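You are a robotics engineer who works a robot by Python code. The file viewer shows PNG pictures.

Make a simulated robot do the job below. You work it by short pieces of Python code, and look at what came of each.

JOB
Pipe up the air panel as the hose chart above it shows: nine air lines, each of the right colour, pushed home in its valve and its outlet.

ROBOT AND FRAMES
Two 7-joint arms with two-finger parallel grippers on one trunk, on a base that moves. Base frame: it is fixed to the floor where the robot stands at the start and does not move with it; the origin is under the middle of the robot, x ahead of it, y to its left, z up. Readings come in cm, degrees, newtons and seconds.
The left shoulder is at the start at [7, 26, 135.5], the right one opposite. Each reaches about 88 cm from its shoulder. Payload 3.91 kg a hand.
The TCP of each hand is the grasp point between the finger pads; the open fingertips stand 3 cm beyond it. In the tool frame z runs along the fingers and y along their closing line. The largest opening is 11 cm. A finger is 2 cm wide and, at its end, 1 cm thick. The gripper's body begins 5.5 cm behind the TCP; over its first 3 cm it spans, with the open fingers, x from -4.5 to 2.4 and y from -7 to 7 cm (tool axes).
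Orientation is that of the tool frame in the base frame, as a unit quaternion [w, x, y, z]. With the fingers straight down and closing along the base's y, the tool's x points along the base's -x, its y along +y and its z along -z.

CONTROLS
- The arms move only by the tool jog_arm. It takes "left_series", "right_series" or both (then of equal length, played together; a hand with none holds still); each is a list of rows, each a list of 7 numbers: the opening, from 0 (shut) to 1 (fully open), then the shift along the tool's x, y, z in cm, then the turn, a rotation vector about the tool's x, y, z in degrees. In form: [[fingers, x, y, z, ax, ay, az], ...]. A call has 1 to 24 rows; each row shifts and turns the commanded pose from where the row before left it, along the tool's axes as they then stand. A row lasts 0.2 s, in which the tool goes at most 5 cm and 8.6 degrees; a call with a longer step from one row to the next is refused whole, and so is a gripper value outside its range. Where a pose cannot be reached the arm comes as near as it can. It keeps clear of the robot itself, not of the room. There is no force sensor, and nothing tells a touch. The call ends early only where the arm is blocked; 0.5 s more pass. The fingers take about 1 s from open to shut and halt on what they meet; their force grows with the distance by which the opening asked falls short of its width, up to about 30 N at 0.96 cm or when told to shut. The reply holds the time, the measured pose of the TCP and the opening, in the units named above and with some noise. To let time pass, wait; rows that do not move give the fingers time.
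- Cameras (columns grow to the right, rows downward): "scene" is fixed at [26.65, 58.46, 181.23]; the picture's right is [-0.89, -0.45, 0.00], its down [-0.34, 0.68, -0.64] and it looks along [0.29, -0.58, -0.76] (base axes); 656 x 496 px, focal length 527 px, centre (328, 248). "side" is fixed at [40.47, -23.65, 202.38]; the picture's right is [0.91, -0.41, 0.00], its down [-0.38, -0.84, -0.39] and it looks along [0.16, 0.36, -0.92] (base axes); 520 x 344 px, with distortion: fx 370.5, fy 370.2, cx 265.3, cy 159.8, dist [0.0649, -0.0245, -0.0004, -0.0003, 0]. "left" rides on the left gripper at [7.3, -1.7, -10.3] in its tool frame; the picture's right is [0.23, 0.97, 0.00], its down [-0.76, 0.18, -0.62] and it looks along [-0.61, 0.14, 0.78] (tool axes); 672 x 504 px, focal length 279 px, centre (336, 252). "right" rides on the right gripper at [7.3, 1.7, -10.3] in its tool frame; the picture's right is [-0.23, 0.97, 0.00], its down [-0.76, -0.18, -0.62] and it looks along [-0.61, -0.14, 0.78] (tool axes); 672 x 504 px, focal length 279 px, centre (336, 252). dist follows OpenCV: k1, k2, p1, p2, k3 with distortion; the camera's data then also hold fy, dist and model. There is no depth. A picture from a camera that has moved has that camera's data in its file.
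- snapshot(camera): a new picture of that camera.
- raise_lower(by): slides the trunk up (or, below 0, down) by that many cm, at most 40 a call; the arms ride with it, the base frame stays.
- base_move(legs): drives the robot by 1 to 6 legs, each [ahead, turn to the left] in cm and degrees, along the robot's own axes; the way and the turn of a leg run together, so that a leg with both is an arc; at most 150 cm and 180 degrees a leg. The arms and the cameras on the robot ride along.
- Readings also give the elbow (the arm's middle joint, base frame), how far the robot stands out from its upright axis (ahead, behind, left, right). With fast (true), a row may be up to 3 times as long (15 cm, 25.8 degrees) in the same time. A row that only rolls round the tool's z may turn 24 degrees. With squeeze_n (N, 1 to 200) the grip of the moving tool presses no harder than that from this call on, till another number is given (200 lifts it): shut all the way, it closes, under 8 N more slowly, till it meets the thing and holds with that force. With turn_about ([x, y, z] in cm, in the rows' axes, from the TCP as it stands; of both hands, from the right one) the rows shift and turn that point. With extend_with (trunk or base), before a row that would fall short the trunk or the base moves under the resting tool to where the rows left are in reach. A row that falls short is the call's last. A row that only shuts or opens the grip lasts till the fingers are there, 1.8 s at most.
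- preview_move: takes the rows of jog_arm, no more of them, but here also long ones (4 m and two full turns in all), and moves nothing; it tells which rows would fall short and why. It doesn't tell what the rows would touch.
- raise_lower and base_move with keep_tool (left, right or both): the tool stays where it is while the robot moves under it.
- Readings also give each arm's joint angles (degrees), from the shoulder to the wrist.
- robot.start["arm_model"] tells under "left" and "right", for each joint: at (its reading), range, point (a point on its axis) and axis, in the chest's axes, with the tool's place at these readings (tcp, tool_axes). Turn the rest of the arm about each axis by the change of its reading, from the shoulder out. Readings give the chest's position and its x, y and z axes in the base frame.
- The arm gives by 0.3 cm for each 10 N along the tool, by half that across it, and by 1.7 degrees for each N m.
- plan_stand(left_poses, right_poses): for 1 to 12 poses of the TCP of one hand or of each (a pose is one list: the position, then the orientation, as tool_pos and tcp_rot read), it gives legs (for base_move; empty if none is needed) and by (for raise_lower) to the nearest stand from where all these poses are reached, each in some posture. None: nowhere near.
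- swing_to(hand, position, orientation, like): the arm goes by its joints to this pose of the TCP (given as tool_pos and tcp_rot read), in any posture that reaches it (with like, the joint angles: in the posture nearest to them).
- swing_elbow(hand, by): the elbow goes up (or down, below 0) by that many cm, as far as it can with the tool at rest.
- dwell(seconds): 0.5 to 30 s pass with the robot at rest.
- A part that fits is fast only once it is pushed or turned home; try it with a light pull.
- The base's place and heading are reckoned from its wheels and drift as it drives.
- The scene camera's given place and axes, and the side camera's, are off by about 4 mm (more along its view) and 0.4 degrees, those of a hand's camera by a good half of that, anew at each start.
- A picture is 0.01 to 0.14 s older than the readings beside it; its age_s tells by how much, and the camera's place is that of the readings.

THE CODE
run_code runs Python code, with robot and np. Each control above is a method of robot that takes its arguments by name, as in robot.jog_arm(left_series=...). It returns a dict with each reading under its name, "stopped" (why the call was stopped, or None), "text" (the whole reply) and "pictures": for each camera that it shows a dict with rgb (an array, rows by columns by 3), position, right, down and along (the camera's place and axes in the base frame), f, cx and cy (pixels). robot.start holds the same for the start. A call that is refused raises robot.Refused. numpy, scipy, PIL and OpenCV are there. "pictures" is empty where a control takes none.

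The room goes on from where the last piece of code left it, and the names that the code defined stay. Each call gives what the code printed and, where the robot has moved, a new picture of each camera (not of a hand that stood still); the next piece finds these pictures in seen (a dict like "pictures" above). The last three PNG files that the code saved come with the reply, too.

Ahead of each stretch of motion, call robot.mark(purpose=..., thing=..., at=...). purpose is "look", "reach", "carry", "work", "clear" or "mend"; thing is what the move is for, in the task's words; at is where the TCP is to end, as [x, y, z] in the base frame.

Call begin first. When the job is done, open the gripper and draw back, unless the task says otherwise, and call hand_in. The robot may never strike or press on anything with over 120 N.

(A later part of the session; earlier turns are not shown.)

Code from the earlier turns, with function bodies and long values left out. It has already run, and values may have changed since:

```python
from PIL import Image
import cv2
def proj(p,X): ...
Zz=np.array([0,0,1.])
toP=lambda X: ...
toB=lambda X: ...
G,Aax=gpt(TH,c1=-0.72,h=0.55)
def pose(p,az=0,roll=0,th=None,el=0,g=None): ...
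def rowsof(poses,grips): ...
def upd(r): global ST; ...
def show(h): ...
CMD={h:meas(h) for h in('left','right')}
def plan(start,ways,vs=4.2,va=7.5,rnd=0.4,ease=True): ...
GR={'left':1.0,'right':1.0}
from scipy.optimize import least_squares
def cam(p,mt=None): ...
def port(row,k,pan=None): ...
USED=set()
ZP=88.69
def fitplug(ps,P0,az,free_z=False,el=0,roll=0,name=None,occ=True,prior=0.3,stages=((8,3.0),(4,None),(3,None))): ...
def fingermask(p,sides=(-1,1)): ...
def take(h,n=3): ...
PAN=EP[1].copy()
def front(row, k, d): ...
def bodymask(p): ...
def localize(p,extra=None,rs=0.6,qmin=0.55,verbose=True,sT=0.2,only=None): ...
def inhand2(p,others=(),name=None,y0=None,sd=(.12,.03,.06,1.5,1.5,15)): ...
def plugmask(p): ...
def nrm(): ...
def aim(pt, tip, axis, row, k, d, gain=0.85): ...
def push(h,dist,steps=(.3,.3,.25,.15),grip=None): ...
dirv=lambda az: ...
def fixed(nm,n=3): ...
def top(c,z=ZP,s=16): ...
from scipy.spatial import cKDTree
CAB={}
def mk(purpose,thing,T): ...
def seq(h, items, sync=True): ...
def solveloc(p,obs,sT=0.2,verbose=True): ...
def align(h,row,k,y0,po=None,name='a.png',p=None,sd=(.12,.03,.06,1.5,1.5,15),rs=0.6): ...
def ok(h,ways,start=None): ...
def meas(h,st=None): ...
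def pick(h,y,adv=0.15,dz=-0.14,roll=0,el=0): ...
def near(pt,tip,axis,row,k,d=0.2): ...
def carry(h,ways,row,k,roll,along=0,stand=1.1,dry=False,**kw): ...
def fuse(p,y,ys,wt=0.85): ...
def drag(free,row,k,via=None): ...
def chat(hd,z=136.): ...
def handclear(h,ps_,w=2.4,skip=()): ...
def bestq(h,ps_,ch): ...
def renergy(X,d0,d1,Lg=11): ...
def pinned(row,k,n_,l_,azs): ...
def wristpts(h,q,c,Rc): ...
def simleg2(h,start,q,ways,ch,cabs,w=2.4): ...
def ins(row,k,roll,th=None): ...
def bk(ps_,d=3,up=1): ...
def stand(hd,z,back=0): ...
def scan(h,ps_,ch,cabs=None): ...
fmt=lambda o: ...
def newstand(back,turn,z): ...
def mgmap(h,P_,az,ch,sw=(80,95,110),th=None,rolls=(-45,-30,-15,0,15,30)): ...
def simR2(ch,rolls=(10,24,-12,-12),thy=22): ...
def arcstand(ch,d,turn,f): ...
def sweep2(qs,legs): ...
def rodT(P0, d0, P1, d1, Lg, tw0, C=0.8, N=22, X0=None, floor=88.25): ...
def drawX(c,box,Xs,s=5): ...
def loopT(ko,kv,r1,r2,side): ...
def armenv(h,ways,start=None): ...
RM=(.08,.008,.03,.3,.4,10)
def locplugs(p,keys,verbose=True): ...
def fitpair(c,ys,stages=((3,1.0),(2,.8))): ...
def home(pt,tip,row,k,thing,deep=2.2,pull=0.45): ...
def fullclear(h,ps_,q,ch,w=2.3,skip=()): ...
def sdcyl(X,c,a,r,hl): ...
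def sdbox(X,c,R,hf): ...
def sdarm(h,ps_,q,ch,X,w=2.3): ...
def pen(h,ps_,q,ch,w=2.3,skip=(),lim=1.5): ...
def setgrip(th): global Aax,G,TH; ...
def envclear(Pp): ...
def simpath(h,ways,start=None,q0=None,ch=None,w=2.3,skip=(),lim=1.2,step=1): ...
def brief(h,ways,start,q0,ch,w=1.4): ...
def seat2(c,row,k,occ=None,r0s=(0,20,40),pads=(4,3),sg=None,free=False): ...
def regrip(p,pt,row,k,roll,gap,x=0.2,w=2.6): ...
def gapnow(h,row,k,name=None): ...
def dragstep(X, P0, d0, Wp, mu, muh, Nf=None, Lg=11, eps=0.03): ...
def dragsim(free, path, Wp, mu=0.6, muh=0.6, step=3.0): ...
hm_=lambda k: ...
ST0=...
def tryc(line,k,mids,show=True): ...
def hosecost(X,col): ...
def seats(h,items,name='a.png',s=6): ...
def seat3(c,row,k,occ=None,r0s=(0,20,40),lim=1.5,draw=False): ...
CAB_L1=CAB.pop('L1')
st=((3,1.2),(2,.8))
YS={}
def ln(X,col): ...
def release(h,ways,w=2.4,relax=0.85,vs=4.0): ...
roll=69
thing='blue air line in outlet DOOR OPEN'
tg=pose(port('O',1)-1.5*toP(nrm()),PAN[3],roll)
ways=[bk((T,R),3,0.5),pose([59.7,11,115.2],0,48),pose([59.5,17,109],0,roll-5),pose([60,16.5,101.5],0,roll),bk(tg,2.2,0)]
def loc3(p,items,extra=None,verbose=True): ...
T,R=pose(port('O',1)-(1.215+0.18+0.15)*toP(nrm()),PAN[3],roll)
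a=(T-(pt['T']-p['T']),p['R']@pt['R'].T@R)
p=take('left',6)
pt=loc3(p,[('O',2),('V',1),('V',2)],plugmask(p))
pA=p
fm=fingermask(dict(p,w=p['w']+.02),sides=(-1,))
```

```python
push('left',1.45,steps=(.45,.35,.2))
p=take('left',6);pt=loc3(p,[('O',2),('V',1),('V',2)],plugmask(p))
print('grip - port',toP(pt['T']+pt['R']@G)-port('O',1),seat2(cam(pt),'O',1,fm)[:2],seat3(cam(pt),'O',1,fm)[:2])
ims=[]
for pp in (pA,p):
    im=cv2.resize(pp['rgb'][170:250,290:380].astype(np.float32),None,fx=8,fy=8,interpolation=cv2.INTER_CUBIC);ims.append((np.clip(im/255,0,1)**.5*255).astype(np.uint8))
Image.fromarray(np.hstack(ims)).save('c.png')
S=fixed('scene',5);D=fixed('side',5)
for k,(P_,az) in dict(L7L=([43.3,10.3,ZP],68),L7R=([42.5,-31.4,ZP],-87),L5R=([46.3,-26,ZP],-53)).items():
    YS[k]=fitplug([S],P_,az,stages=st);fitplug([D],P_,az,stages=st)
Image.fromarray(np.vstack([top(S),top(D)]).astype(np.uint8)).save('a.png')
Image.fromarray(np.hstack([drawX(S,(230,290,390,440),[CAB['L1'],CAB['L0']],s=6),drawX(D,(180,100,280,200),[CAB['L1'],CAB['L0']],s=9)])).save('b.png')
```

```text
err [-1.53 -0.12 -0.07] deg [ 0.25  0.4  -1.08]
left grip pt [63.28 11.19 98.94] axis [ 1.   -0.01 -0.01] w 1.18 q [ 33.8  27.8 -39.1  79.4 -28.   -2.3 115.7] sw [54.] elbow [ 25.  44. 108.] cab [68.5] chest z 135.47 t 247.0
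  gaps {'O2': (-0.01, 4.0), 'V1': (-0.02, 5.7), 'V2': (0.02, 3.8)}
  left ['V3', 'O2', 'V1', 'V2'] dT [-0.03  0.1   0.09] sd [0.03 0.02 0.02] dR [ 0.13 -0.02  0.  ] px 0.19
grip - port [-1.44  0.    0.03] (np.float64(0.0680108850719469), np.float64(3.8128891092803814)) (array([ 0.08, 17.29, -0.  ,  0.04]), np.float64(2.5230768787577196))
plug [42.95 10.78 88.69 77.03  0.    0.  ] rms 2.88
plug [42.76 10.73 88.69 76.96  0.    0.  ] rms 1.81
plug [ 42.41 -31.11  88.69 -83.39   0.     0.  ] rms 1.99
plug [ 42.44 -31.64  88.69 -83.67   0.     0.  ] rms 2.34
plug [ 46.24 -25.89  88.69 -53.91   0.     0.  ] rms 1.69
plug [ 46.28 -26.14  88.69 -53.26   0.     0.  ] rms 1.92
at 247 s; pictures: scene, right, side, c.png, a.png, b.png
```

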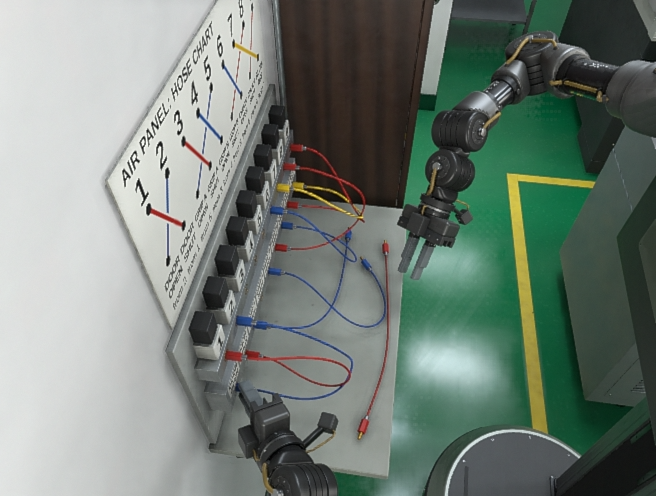

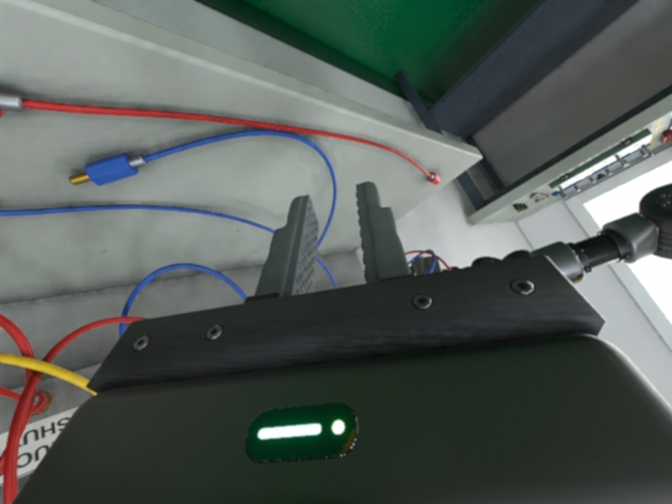

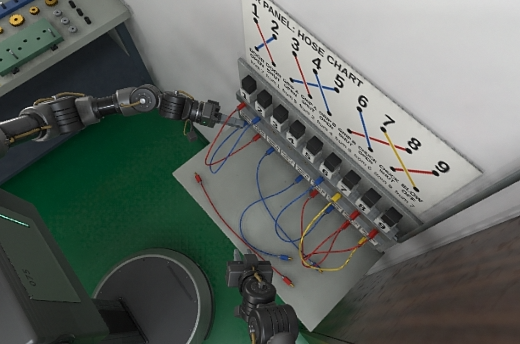

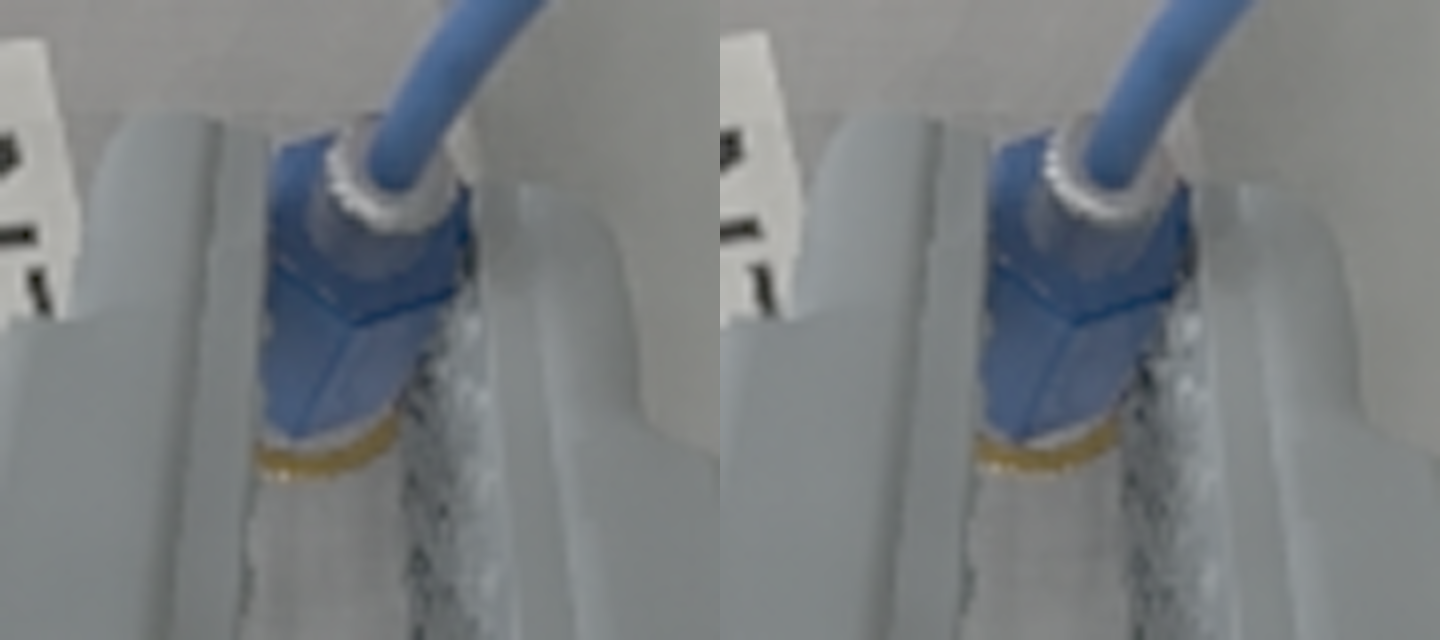

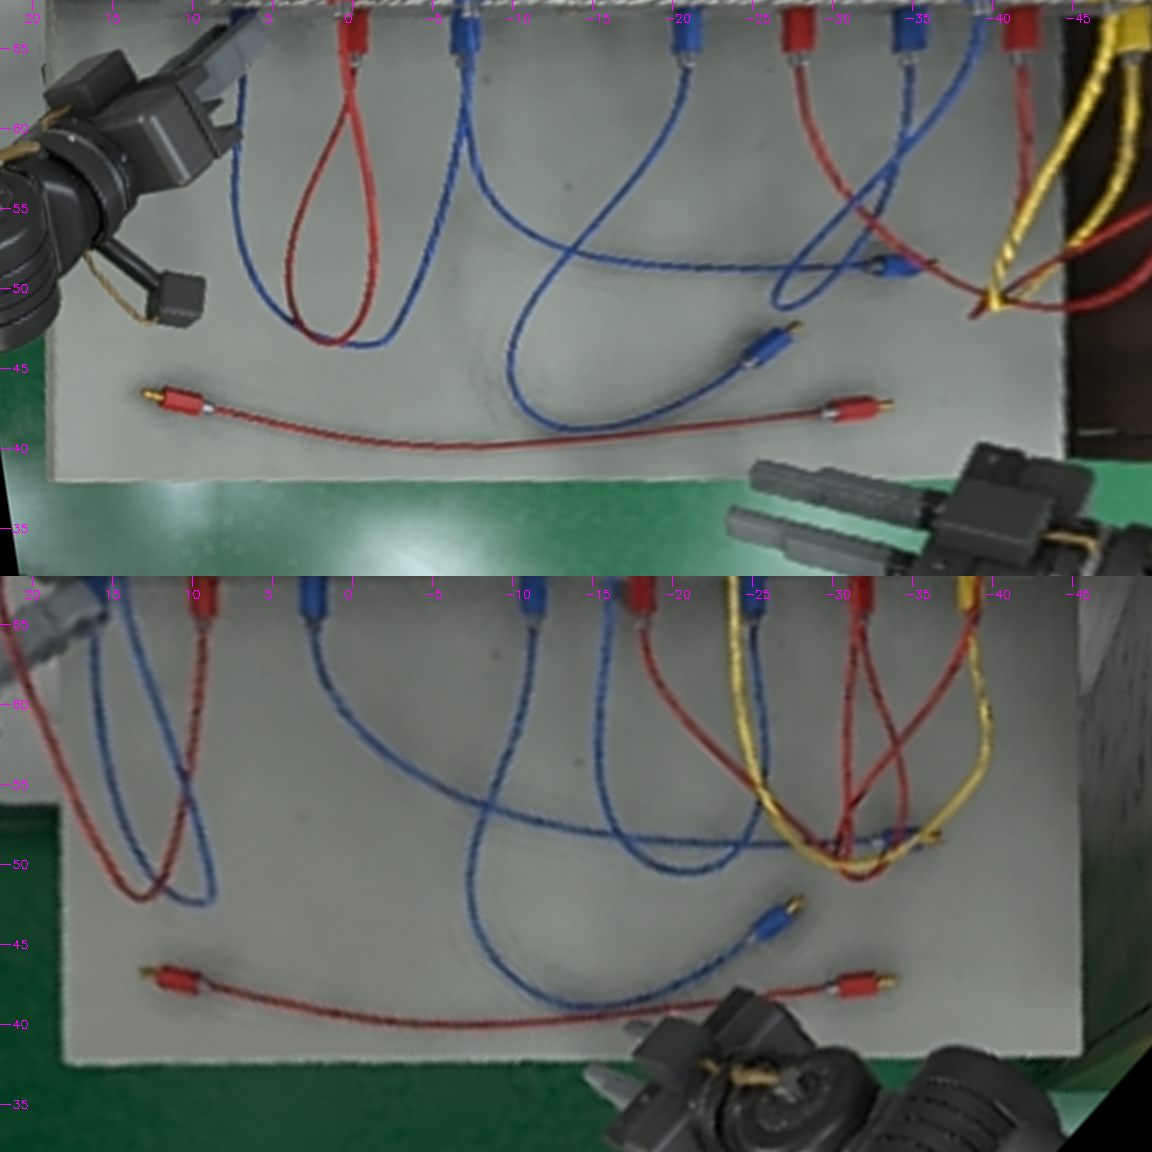

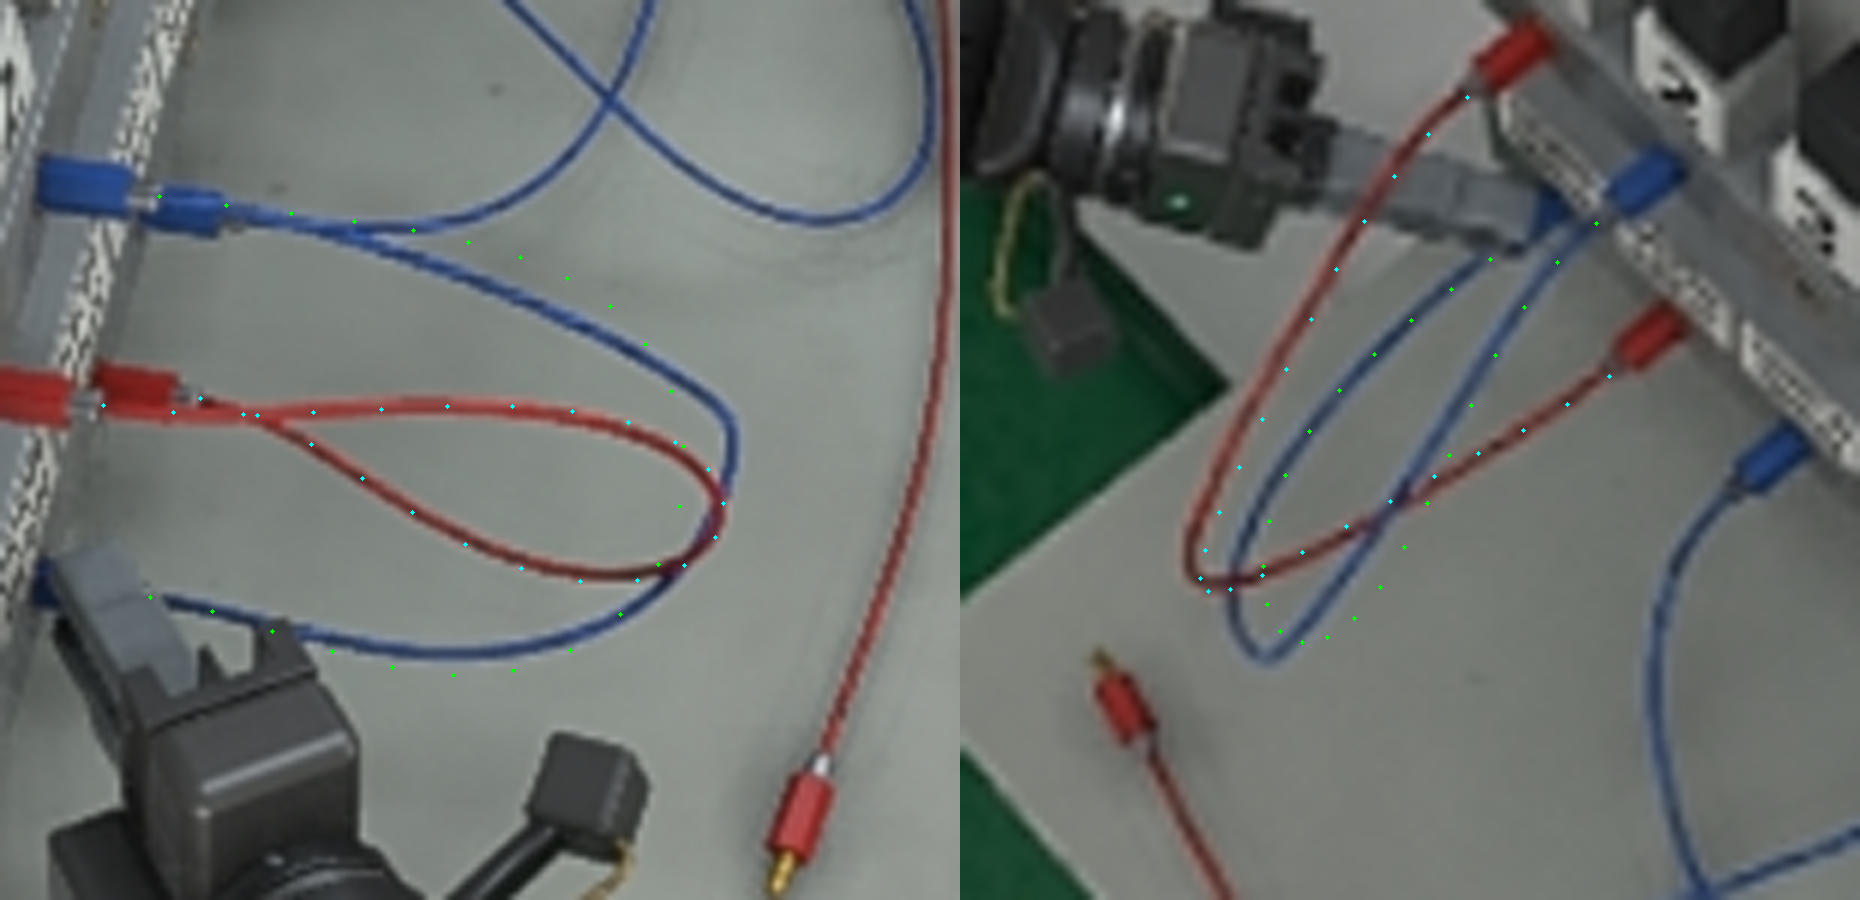

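```python
def curvefit(X0,views,fix=2):
    # views: [(cam, polyline px)]; smooth deformation of X0 so that it projects on the polylines
    N=len(X0);s=np.linspace(0,1,N);Bm=np.array([np.sin(np.pi*s)*np.sin(np.pi*s*(j+1)) for j in range(6)]).T
    trees=[(c,cKDTree(np.concatenate([np.linspace(a,b,20) for a,b in zip(P[:-1],P[1:])])),P) for c,P in views]
    def f(v):
        X=X0+Bm@v.reshape(-1,3);Xd=np.concatenate([np.linspace(a,b,12) for a,b in zip(X[:-1],X[1:])]);r=[]
        for c,t,P in trees: r+=list(cKDTree(proj(c,toB(Xd))).query(P)[0])
        L=np.linalg.norm(np.diff(X,axis=0),axis=1)-np.linalg.norm(np.diff(X0,axis=0),axis=1)
        return np.r_[r,L*3,v*.25]
    sol=least_squares(f,np.zeros(18),diff_step=None,x_scale=1);print('res',np.abs(sol.fun[:sum(len(P) for _,P in views)]).max().round(2));return X0+Bm@sol.x.reshape(-1,3)
Ps=np.array([(350,237),(450,272),(550,312),(650,360),(705,392),(733,425),(728,490),(690,555),(620,615),(540,645),(450,655),(350,643),(250,615)])/6+[229.5,289.5]
Pd=(np.array([(1560,255),(1500,335),(1440,430),(1380,525),(1320,612),(1268,660),(1238,620),(1237,570),(1265,495),(1320,410),(1400,325),(1470,268)])-[960,0])/9+[179.5,99.5]
CAB['L1']=curvefit(CAB_L1,[(S,Ps),(D,Pd)]);print(CAB['L1'][6:16].round(1))
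y7=np.array([42.83,10.75,ZP,77,0,0])
pre=pose(y7[:3]-0.8*dirv(77)+[0,0,1.9],77,0)
wr=[pose([37,-3,95],65,-8),pose([39.5,8,91.5],76,0),pre]
e,q=simpath('right',wr+[pose(y7[:3],77,0)],w=2.4,lim=1.5)
T,R=meas('left')
wl=[bk((T,R),3,0),pose([56,19,100.5],-8,60),pose([44,26,98],-30,30),pose([36,28,96],-46,8)]
simpath('left',wl,w=2.4,skip=[('O',1)],step=2);
```

```text
res 0.89
[[ 51.4  10.8  97.6]
 [ 49.8  10.   97.5]
 [ 48.3   8.9  97.5]
 [ 46.9   7.5  97.9]
 [ 46.1   6.1  98.6]
 [ 45.9   4.9  99.6]
 [ 46.5   4.1 100.7]
 [ 47.6   3.8 101.9]
 [ 49.1   3.8 103. ]
 [ 50.6   3.9 104.1]]
   [ 37.4 -15.6  96.8] mg 23(j4) sw 96 hand 12.6 arm 9.5 {}
   [ 37.3 -11.6  96.2] mg 24(j4) sw 93 hand 12.2 arm 10.3 {}
   [37.2 -7.6 95.7] mg 25(j4) sw 90 hand 11.9 arm 8.7 {}
   [37.2 -3.6 94.9] mg 28(j4) sw 88 hand 11.4 arm 6.8 {}
   [37.8  0.2 94. ] mg 32(j4) sw 86 hand 10.6 arm 6.5 {}
   [38.6  4.  92.8] mg 38(j4) sw 84 hand 9.1 arm 8.1 {}
   [39.6  7.7 91.6] mg 40(j5) sw 83 hand 7.4 arm 10.7 {}
   [42.6 10.  90.3] mg 35(j2) sw 83 hand 6.0 arm 13.5 {'L1hou': -0.3}
   [42.8 10.8 88.7] mg 34(j2) sw 83 hand 4.3 arm 12.4 {'L1hou': 0.1}
   [62.  12.8 99.5] mg 53(j2) sw 54 hand 6.8 arm 13.4 {}
   [ 56.6  18.3 100.3] mg 48(j5) sw 65 hand 12.6 arm 16.9 {}
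   [51.9 21.4 99.6] mg 42(j4) sw 73 hand 16.1 arm 19.8 {}
   [47.4 24.  98.7] mg 35(j4) sw 80 hand 18.6 arm 22.8 {}
   [43.  26.1 97.7] mg 28(j4) sw 86 hand 19.3 arm 26.3 {}
   [38.9 27.3 96.7] mg 20(j4) sw 91 hand 19.6 arm 29.6 {}
   [36. 28. 96.] mg 15(j4) sw 95 hand 20.2 arm 30.2 {}
at 247 s; pictures: none, as the robot has not moved
```

```python
def both2(wl,wr,gl,gr,rel,relax=1.0):
    st_={h:meas(h) for h in('left','right')};T,R=CMD[rel];st_[rel]=(T-relax*nrm(),R);W=dict(left=wl,right=wr);g=dict(left=gl/11,right=gr/11)
    pre={h:[] for h in W};pre[rel]=rowsof([CMD[rel],st_[rel]],[0.])+[[g[rel],0,0,0,0,0,0]];pl_={h:plan(st_[h],W[h])[0] for h in W}
    oth='left' if rel=='right' else 'right';pre[oth]=[[GR[oth],0,0,0,0,0,0]]*2
    n=max(len(v) for v in pl_.values());rows={}
    for h in W:
        if len(pl_[h])<n:
            f=(len(pl_[h])-1)/(n-1);cand,_=plan(st_[h],W[h],vs=4.2*f*1.02+.02,va=7.5*f*1.02+.04)
            if len(cand)<=n: pl_[h]=cand
        rows[h]=pre[h]+rowsof([st_[h]]+pl_[h],[g[h]]*len(pl_[h]));rows[h]+=[[g[h],0,0,0,0,0,0]]*(n+2-len(rows[h]))
    for i in range(0,n+2,24):
        r=upd(robot.jog_arm(left_series=rows['left'][i:i+24],right_series=rows['right'][i:i+24]))
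        if r.get('stopped'): print(r['text']);break
    for h in W: CMD[h]=pl_[h][-1];GR[h]=g[h];print('err',toP(meas(h)[0]-CMD[h][0]));show(h)
    return r
wl=[bk((T,R),3,0),pose([56,19,100.5],-8,60),pose([46,24,98],-28,35),pose([40,24,97],-42,18)]
if ok('left',wl) and ok('right',wr):
    mk('reach','red air line (GRIP A SHUT to valve 3), outlet end',pose(y7[:3],77)[0])
    both2(wl,wr,2.4,2.4,'left',relax=1.3)
    p=take('right',4);y=fitplug([p],y7[:3],77,name='a.png')
```

```text
err [-0.24 -0.04 -0.06]
left grip pt [39.77 23.98 96.93] axis [ 0.75 -0.67 -0.  ] w 2.39 q [ 29.9  60.5 -46.8 122.9 -50.8 -16.1  92.9] sw [87.] elbow [ 17.  60. 119.] cab [78.1] chest z 135.52 t 250.2
err [ 0.58 -0.16 -0.06]
right grip pt [43.21  9.82 90.54] axis [0.22 0.98 0.  ] w 2.35 q [ 61.   12.9 -90.2  88.9 -42.  -18.   67.5] sw [85.] elbow [ 33. -31. 117.] cab [11.] chest z 135.52 t 250.2
plug [42.9  10.75 88.69 77.23  0.    0.  ] rms 2.09
at 250 s; pictures: scene, right, left, side, a.png
```

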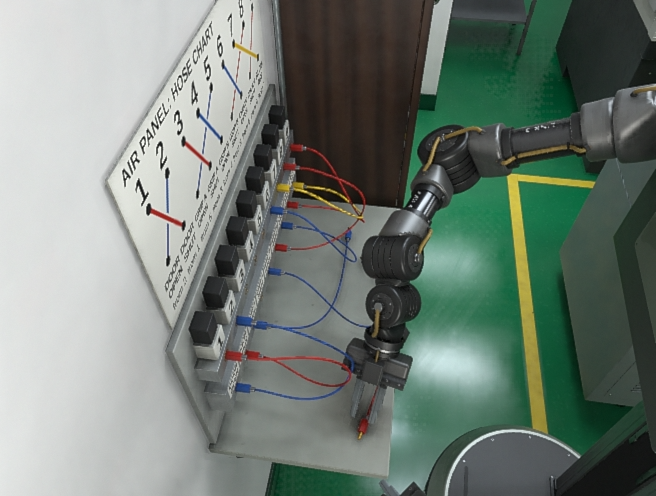

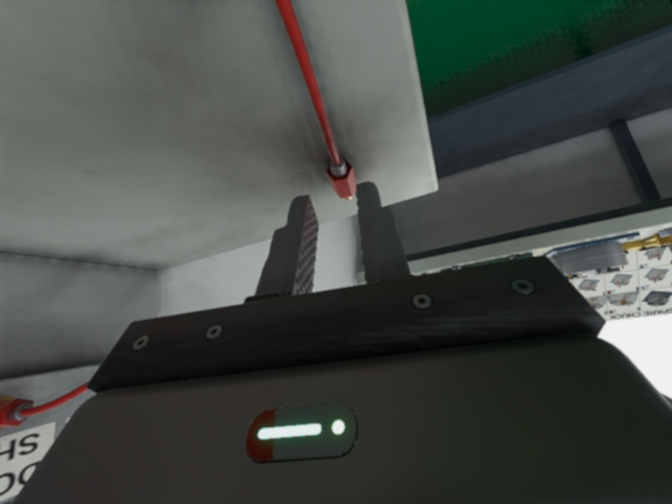

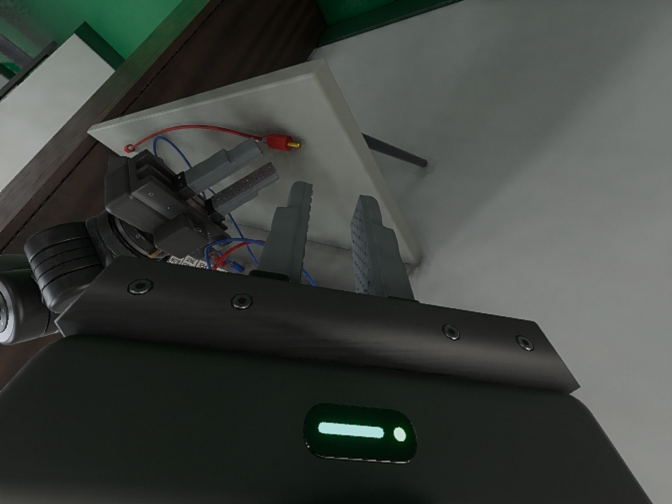

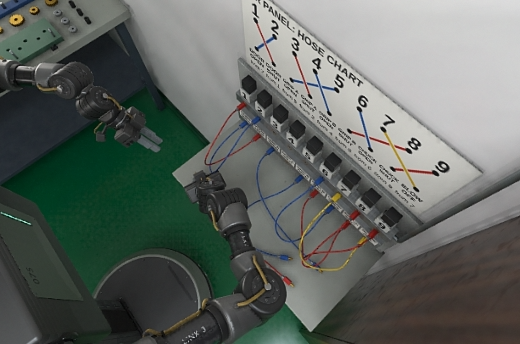

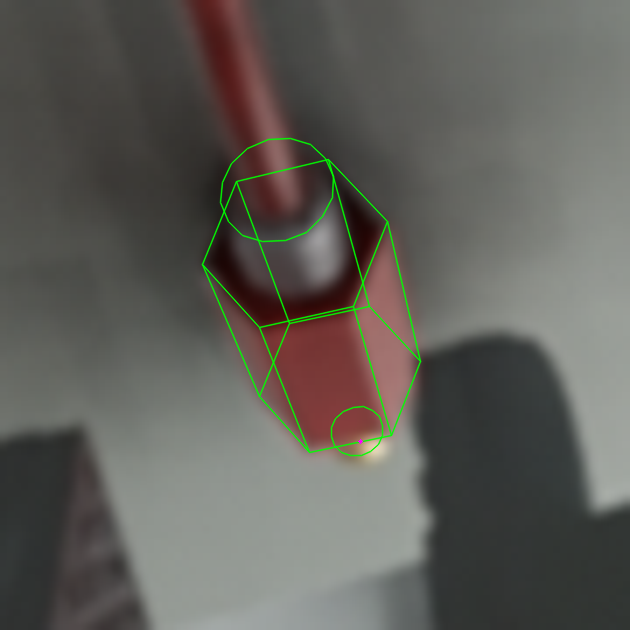

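```python
yh=pick('right',y,adv=-0.2,dz=-0.05)
ST0['L7']=((42.43,-31.45,-83.5),(42.88,10.75,88.69,77))
for mids in ([(40.5,9,91,75),(42,3,97,55),(49,-3,101,25)],[(40.5,9,91,75),(39,2,97,50),(48,-5,101,15)],[(40.5,9,91,75),(43,2,96,62),(51,-3,101,35)]):
    res,hist=tryc('L7',4,mids)
```

```text
err [-0.12  0.08  0.08] deg [-0.41 -0.23 -0.29]
right grip pt [42.76 10.61 88.71] axis [ 0.23  0.97 -0.01] w 1.36 q [ 59.   11.5 -91.1  86.9 -40.1 -19.6  65.8] sw [84.] elbow [ 32. -30. 116.] cab [12.] chest z 135.52 t 251.8
  in hand [ 0.09  0.    0.03  0.6   0.95 -1.33] rms 2.56 tip(grip fr) [2.69 0.03 0.07] tip(panel) [43.34 13.24 88.77]
L7 O4 [(40.5, 9, 91, 75), (42, 3, 97, 55), (49, -3, 101, 25)] 
   -> [ 42.7 -33.8 -90.7  88.7] min n on the way 36.5, min z 88.2 [[62, -7, 99], [57, -8, 98], [52, -9, 95], [49, -11, 92], [46, -15, 89], [44, -20, 88], [43, -25, 88], [43, -30, 89]]
L7 O4 [(40.5, 9, 91, 75), (39, 2, 97, 50), (48, -5, 101, 15)] 
   -> [ 42.7 -33.7 -90.   88.7] min n on the way 34.3, min z 88.2 [[62, -7, 99], [57, -8, 98], [52, -9, 95], [49, -11, 92], [46, -15, 89], [44, -19, 88], [43, -25, 88], [43, -30, 89]]
L7 O4 [(40.5, 9, 91, 75), (43, 2, 96, 62), (51, -3, 101, 35)] 
   -> [ 43.  -35.9 -93.4  88.7] min n on the way 37.2, min z 88.2 [[62, -7, 99], [57, -8, 98], [53, -10, 95], [50, -13, 92], [47, -17, 89], [45, -22, 88], [44, -27, 88], [43, -32, 89]]
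at 252 s; pictures: scene, right, side, a.png
```

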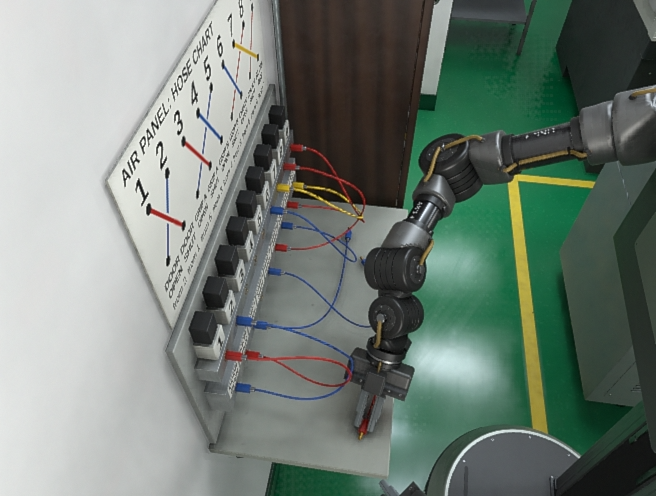

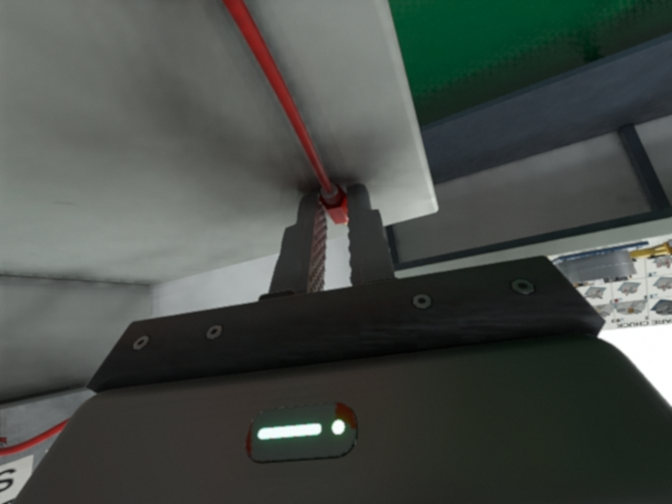

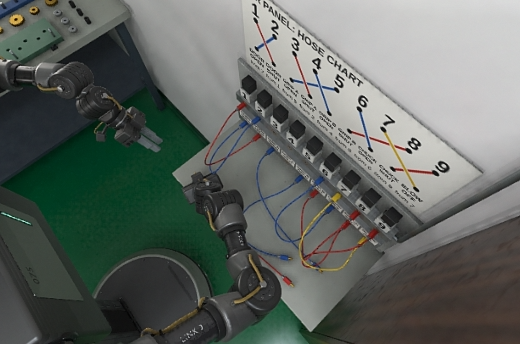

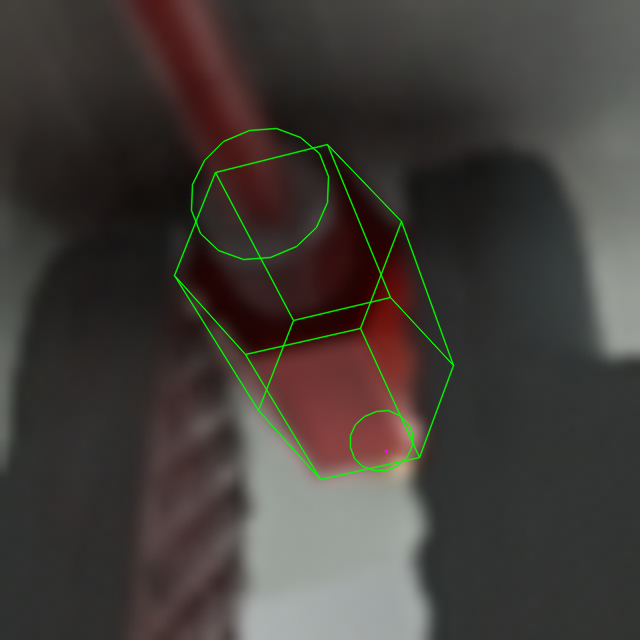

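```python
ways=[pose([40.3,9,91],75,0),pose([41,3,97],53,-10),pose([48.5,-4,101.3],22,-15)]
for roll in (-10,0):
    print(roll);simpath('right',ways+ins('O',4,roll),w=1.4,lim=1.5,step=2)
```

```text
-10
   [41.3  9.7 90. ] mg 36(j2) sw 83 hand 5.7 arm 12.8 {'L1hou': 0.5}
   [40.7  6.  94. ] mg 37(j5) sw 82 hand 10.1 arm 8.9 {}
   [41.8  2.5 97.1] mg 32(j4) sw 82 hand 13.4 arm 6.7 {}
   [44.9 -0.7 99.2] mg 30(j4) sw 83 hand 15.2 arm 5.7 {}
   [ 48.7  -3.7 100.8] mg 27(j5) sw 84 hand 16.4 arm 5.1 {}
   [54.6 -6.  99.9] mg 25(j5) sw 85 hand 12.1 arm 6.1 {}
   [62.  -7.3 99. ] mg 29(j5) sw 86 hand 5.4 arm 8.5 {}
   [63.8 -7.2 99. ] mg 32(j5) sw 86 hand 3.7 arm 9.2 {}
0
   [41.3  9.6 90.1] mg 37(j2) sw 83 hand 5.8 arm 12.7 {'L1hou': 0.6}
   [40.7  5.8 94.2] mg 37(j5) sw 82 hand 10.3 arm 8.8 {}
   [42.   2.3 97.3] mg 32(j4) sw 82 hand 13.5 arm 6.5 {}
   [45.3 -1.  99.5] mg 30(j4) sw 83 hand 15.4 arm 5.6 {}
   [ 49.4  -4.1 100.7] mg 25(j5) sw 85 hand 16.0 arm 5.3 {}
   [54.9 -6.1 99.8] mg 17(j5) sw 88 hand 11.9 arm 7.8 {}
   [61.9 -7.3 99. ] mg 20(j5) sw 91 hand 5.5 arm 11.3 {}
   [63.8 -7.2 99. ] mg 24(j5) sw 91 hand 3.7 arm 9.3 {}
at 252 s; pictures: none, as the robot has not moved
```

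```python
thing='red air line to outlet GRIP A SHUT'
mk('carry',thing,pose(front('O',4,1.1),PAN[3],-8)[0])
r=carry('right',ways,'O',4,-8)
yh=np.array([yh[0],0,yh[2],0.2,.7,-2])
if r: pt,y2,tip,axis=align('right','O',4,yh,sd=RM)
```

```text
err [ 0.02 -0.1  -0.04]
right grip pt [61.17 -7.35 98.95] axis [ 1.    0.01 -0.  ] w 1.36 q [ 68.9  18.5 -79.9  85.5 -57.  -46.6 134.9] sw [87.] elbow [ 34. -34. 123.] cab [6.9] chest z 135.44 t 255.4
no ports
  in hand [ 0.14 -0.01  0.04  0.25  0.93 -2.85] rms 2.29 tip(grip fr) [2.74 0.01 0.08] tip(panel) [63.92 -7.33 99.02]
  target port [ 0.05 -0.02] q0.98 v0.14
  right ['O4'] dT [ 0.01 -0.05  0.02] sd [0.19 0.02 0.07] dR [-0. -0. -0.] px 0.0
  tip - port [-0.95 -0.14  0.05] axis [57.29  0.83  0.68]
at 255 s; pictures: scene, right, side, a.png
```

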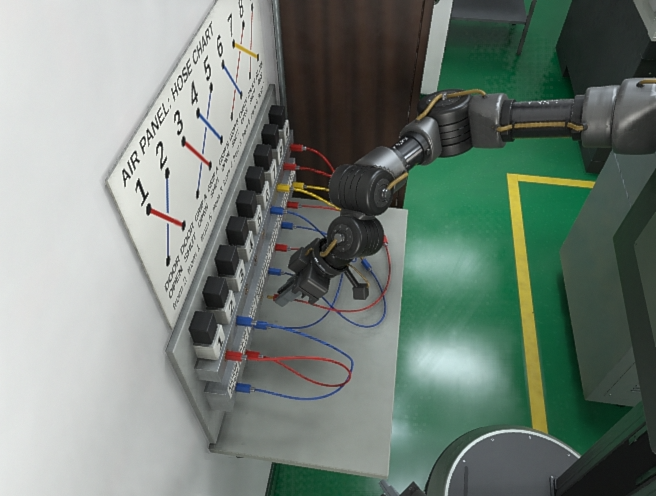

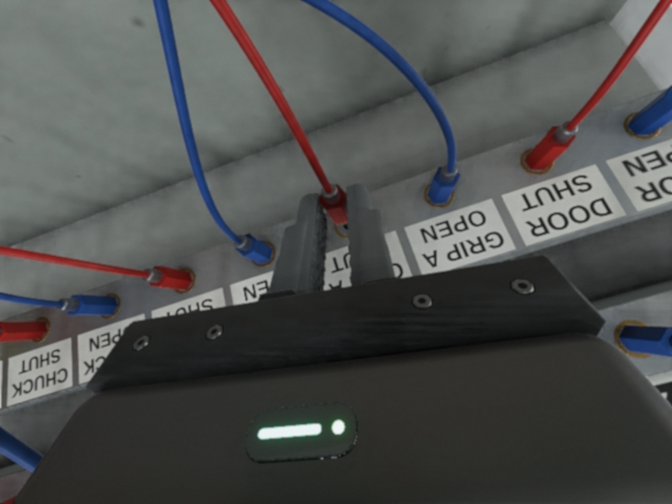

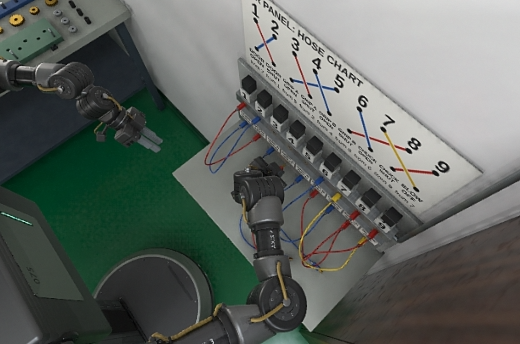

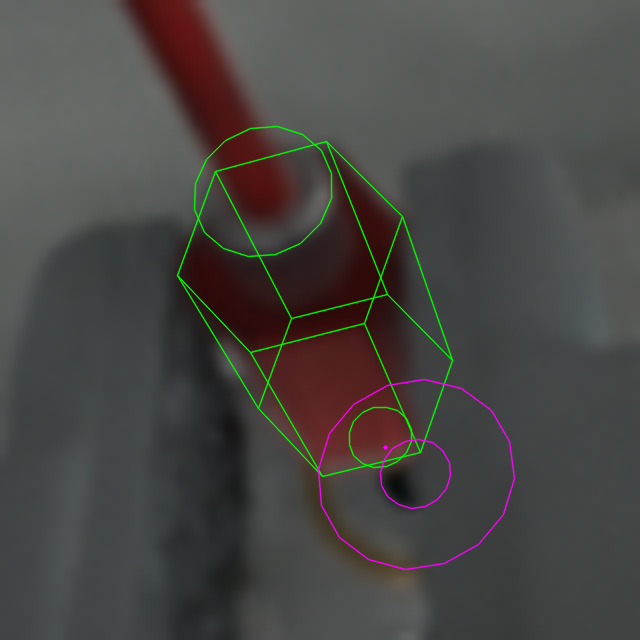

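```python
localize0=localize;REF=[];GAPS={}
def localize(p,extra=None,rs=0.6,qmin=0.55,verbose=True,sT=0.2,only=None):
    import io,contextlib
    with contextlib.redirect_stdout(io.StringIO()): pt=localize0(p,extra,rs,qmin,False,sT,only)
    c=cam(pt);obs=list(p['ports']);oc=bodymask(p)|fingermask(p);yw=np.radians(PAN[3]);ax=toB([-np.sin(yw),np.cos(yw),0]);gs={}
    if extra is not None: oc|=extra
    for row,k in REF:
        u=proj(c,toB(port(row,k)))
        if not(22<u[0]<650 and 15<u[1]<490) or oc[int(u[1])-8:int(u[1])+9,int(u[0])-8:int(u[0])+9].any(): continue
        y_,cs,m=seat3(c,row,k,oc);gs[row+str(k)]=(round(float(y_[0]),2),round(float(cs),1))
        if cs<6.5 and abs(y_[0])<.5: obs.append((row,k,proj(c,toB(port(row,k))+y_[2]*ax+y_[3]*Zz)))
    if gs: print('  gaps',gs)
    p['ports']=obs;GAPS.update(gs)
    return solveloc(p,obs,verbose=verbose) if obs else dict(p)
def home2(pt,tip,row,k,deep=2.5):
    h=pt['h'];n=nrm();e=pt['T']+pt['R']@tip-toB(port(row,k));d0=e@n;lat=e-d0*n;CMD[h]=meas(h);T,R=CMD[h];at=lambda d:(T-0.8*lat+(d-d0)*n,R)
    USED.add((row,k));seq(h,[(at(max(d0+.1,0.1)),0,1),(at(deep),0,3)])
    p=take(h,5);p2=localize(p,plugmask(p),verbose=False);fm=fingermask(dict(p,w=p['w']+.02),sides=(1 if h=='right' else -1,))
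    print('  tip - port (as gripped)',toP(p2['T']+p2['R']@tip)-port(row,k),'seat',seat3(cam(p2),row,k,fm)[:2]);return p2
def finish2(pt,yh,tip,axis,row,k,thing,deep=2.5,sd=RM):
    h=pt['h'];mk('work',thing,aim(pt,tip,axis,row,k,-1.35)[0])
    for i in range(2):
        near(pt,tip,axis,row,k,0.25-0.08*i);pt,y2,tip,axis=align(h,row,k,yh,name='b.png',sd=sd);e=toP(pt['T']+pt['R']@tip)-port(row,k)
        if np.hypot(*e[1:])<0.135: break
    else: print('NOT ALIGNED');return pt,tip
    p3=home2(pt,tip,row,k,deep);inhand2(p3,y0=yh,name='a.png',sd=sd);return p3,tip
REF=[('O',2),('O',3),('O',5),('O',6),('O',7)]
pt,y2,tip,axis=align('right','O',4,yh,sd=RM)
p3,tip=finish2(pt,yh,tip,axis,'O',4,thing)
```

```text
gaps {'O2': (0.11, 3.9), 'O3': (0.12, 3.1), 'O5': (0.25, 3.5), 'O6': (0.06, 2.8), 'O7': (0.04, 2.4)}
  in hand [ 0.14 -0.01  0.04  0.24  0.95 -2.82] rms 2.33 tip(grip fr) [2.74 0.   0.08] tip(panel) [63.97 -7.42 99.01]
  target port [-0.04 -0.01] q0.97 v0.14
  right ['O2', 'O3', 'O5', 'O6', 'O7', 'O4'] dT [ 0.06 -0.08 -0.01] sd [0.02 0.02 0.02] dR [-0.03 -0.01  0.02] px 0.85
  tip - port [-0.9  -0.17  0.02] axis [57.29  0.84  0.7 ]
err [ 0.03  0.06 -0.18] deg [-0.12 -0.06  0.02]
right grip pt [61.85 -7.13 98.78] axis [ 1.    0.01 -0.01] w 1.36 q [ 69.2  17.6 -79.7  83.2 -56.9 -45.6 133.9] sw [87.] elbow [ 35. -34. 123.] cab [7.3] chest z 135.44 t 256.2
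  gaps {'O2': (0.11, 4.2), 'O3': (0.1, 2.9), 'O5': (0.18, 2.9), 'O6': (0.04, 2.8), 'O7': (0.03, 2.4)}
  in hand [ 0.14 -0.01  0.05  0.13  1.15 -2.51] rms 2.55 tip(grip fr) [ 2.74 -0.    0.1 ] tip(panel) [64.61 -7.2  98.94]
  target port [-0.03 -0.01] q0.96 v0.17
  right ['O2', 'O3', 'O5', 'O6', 'O7', 'O4'] dT [ 0.02 -0.08  0.09] sd [0.01 0.02 0.02] dR [-0.01 -0.01  0.13] px 0.73
  tip - port [-0.26  0.05 -0.06] axis [57.29  0.64  0.45]
err [-0.96 -0.04  0.01] deg [-0.23  0.88  0.07]
right grip pt [63.62 -7.19 98.81] axis [ 1.    0.01 -0.03] w 1.36 q [ 70.3  15.8 -80.7  76.7 -54.4 -41.8 130.1] sw [89.] elbow [ 35. -33. 124.] cab [8.3] chest z 135.7 t 257.3
  gaps {'O2': (0.08, 4.4), 'O3': (0.05, 2.4), 'O5': (0.09, 3.3), 'O6': (0.02, 4.0), 'O7': (0.04, 3.2)}
  tip - port (as gripped) [ 1.43 -0.02 -0.02] seat (array([-0.02, 65.25, -0.04, -0.01]), np.float64(2.5070219805877323))
  in hand [ 0.12 -0.01  0.05 -0.06  1.49 -3.05] rms 2.92 tip(grip fr) [ 2.72 -0.01  0.12] tip(panel) [66.29 -7.27 98.99]
at 257 s; pictures: scene, right, left, side, b.png, a.png
```

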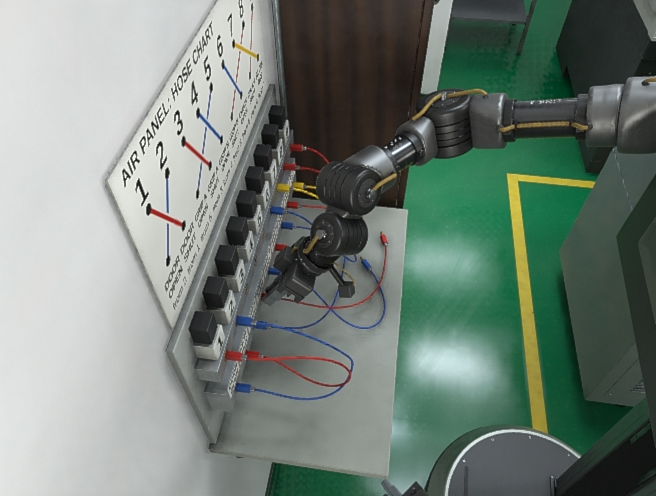

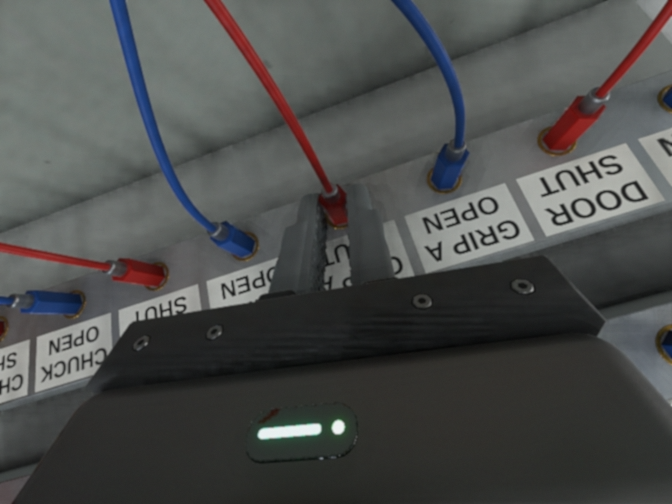

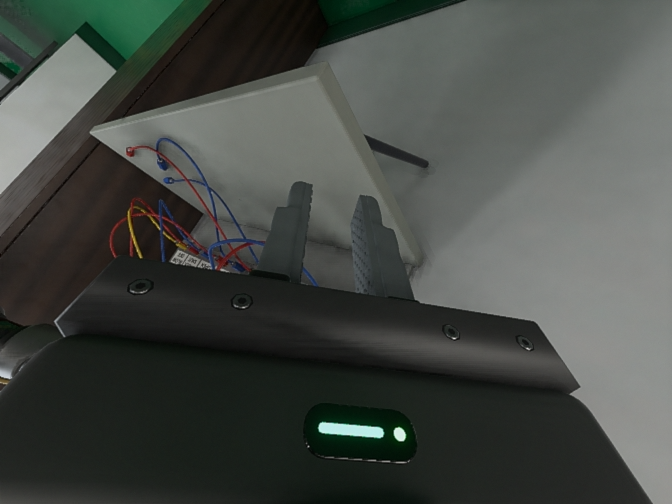

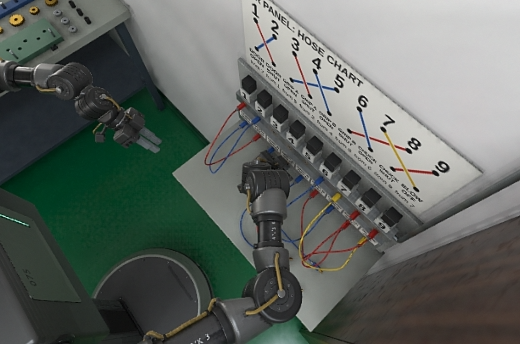

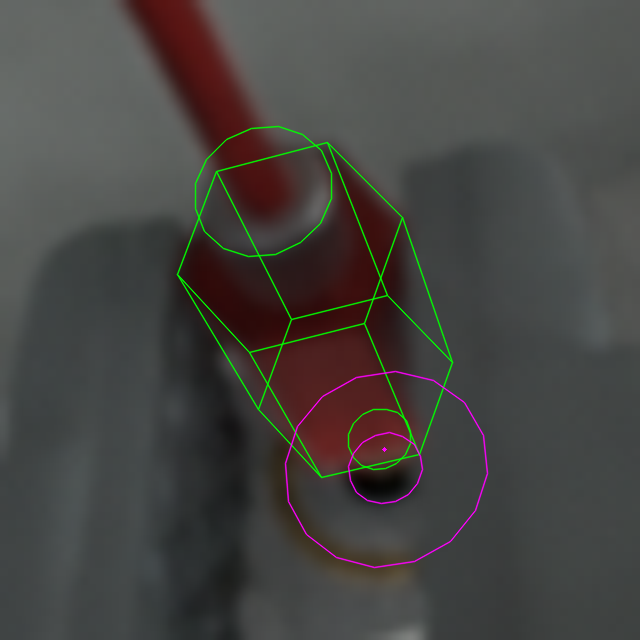

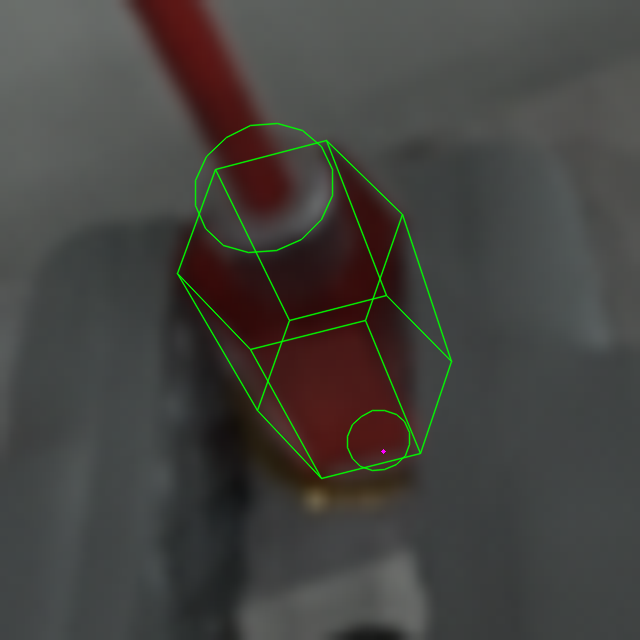

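```python
def zooms(p,pt,items,name='c.png',s=8,r=34,cols=3,gam=.6):
    c=cam(pt);ims=[];A=np.pad(p['rgb'].astype(np.float32),((60,60),(60,60),(0,0)))
    for row,k in items:
        u=proj(c,toB(port(row,k))-1.0*nrm()).round().astype(int)+60
        im=cv2.resize(A[u[1]-r:u[1]+r,u[0]-r:u[0]+r],None,fx=s,fy=s,interpolation=cv2.INTER_CUBIC);im=(np.clip(im/255,0,1)**gam*255).astype(np.uint8);cv2.putText(im,row+str(k),(5,25),0,.9,(255,255,0),2);ims.append(im)
    while len(ims)%cols: ims.append(0*ims[0])
    Image.fromarray(np.vstack([np.hstack(ims[i:i+cols]) for i in range(0,len(ims),cols)])).save(name)
p=take('right',16);pt=localize(p,plugmask(p));zooms(p,pt,[('O',7),('O',6),('O',5),('O',4),('O',3),('O',2)])
S=fixed('scene',5);D=fixed('side',5)
Image.fromarray(np.vstack([top(S),top(D)]).astype(np.uint8)).save('a.png')
```

```text
gaps {'O2': (0.08, 4.5), 'O3': (0.05, 2.5), 'O5': (0.09, 3.4), 'O6': (0.02, 4.1), 'O7': (0.04, 3.2)}
  right ['O2', 'O3', 'O5', 'O6', 'O7'] dT [-0.06 -0.1   0.14] sd [0.01 0.02 0.01] dR [0.03 0.01 0.19] px 0.63
at 257 s; pictures: c.png, a.png
```

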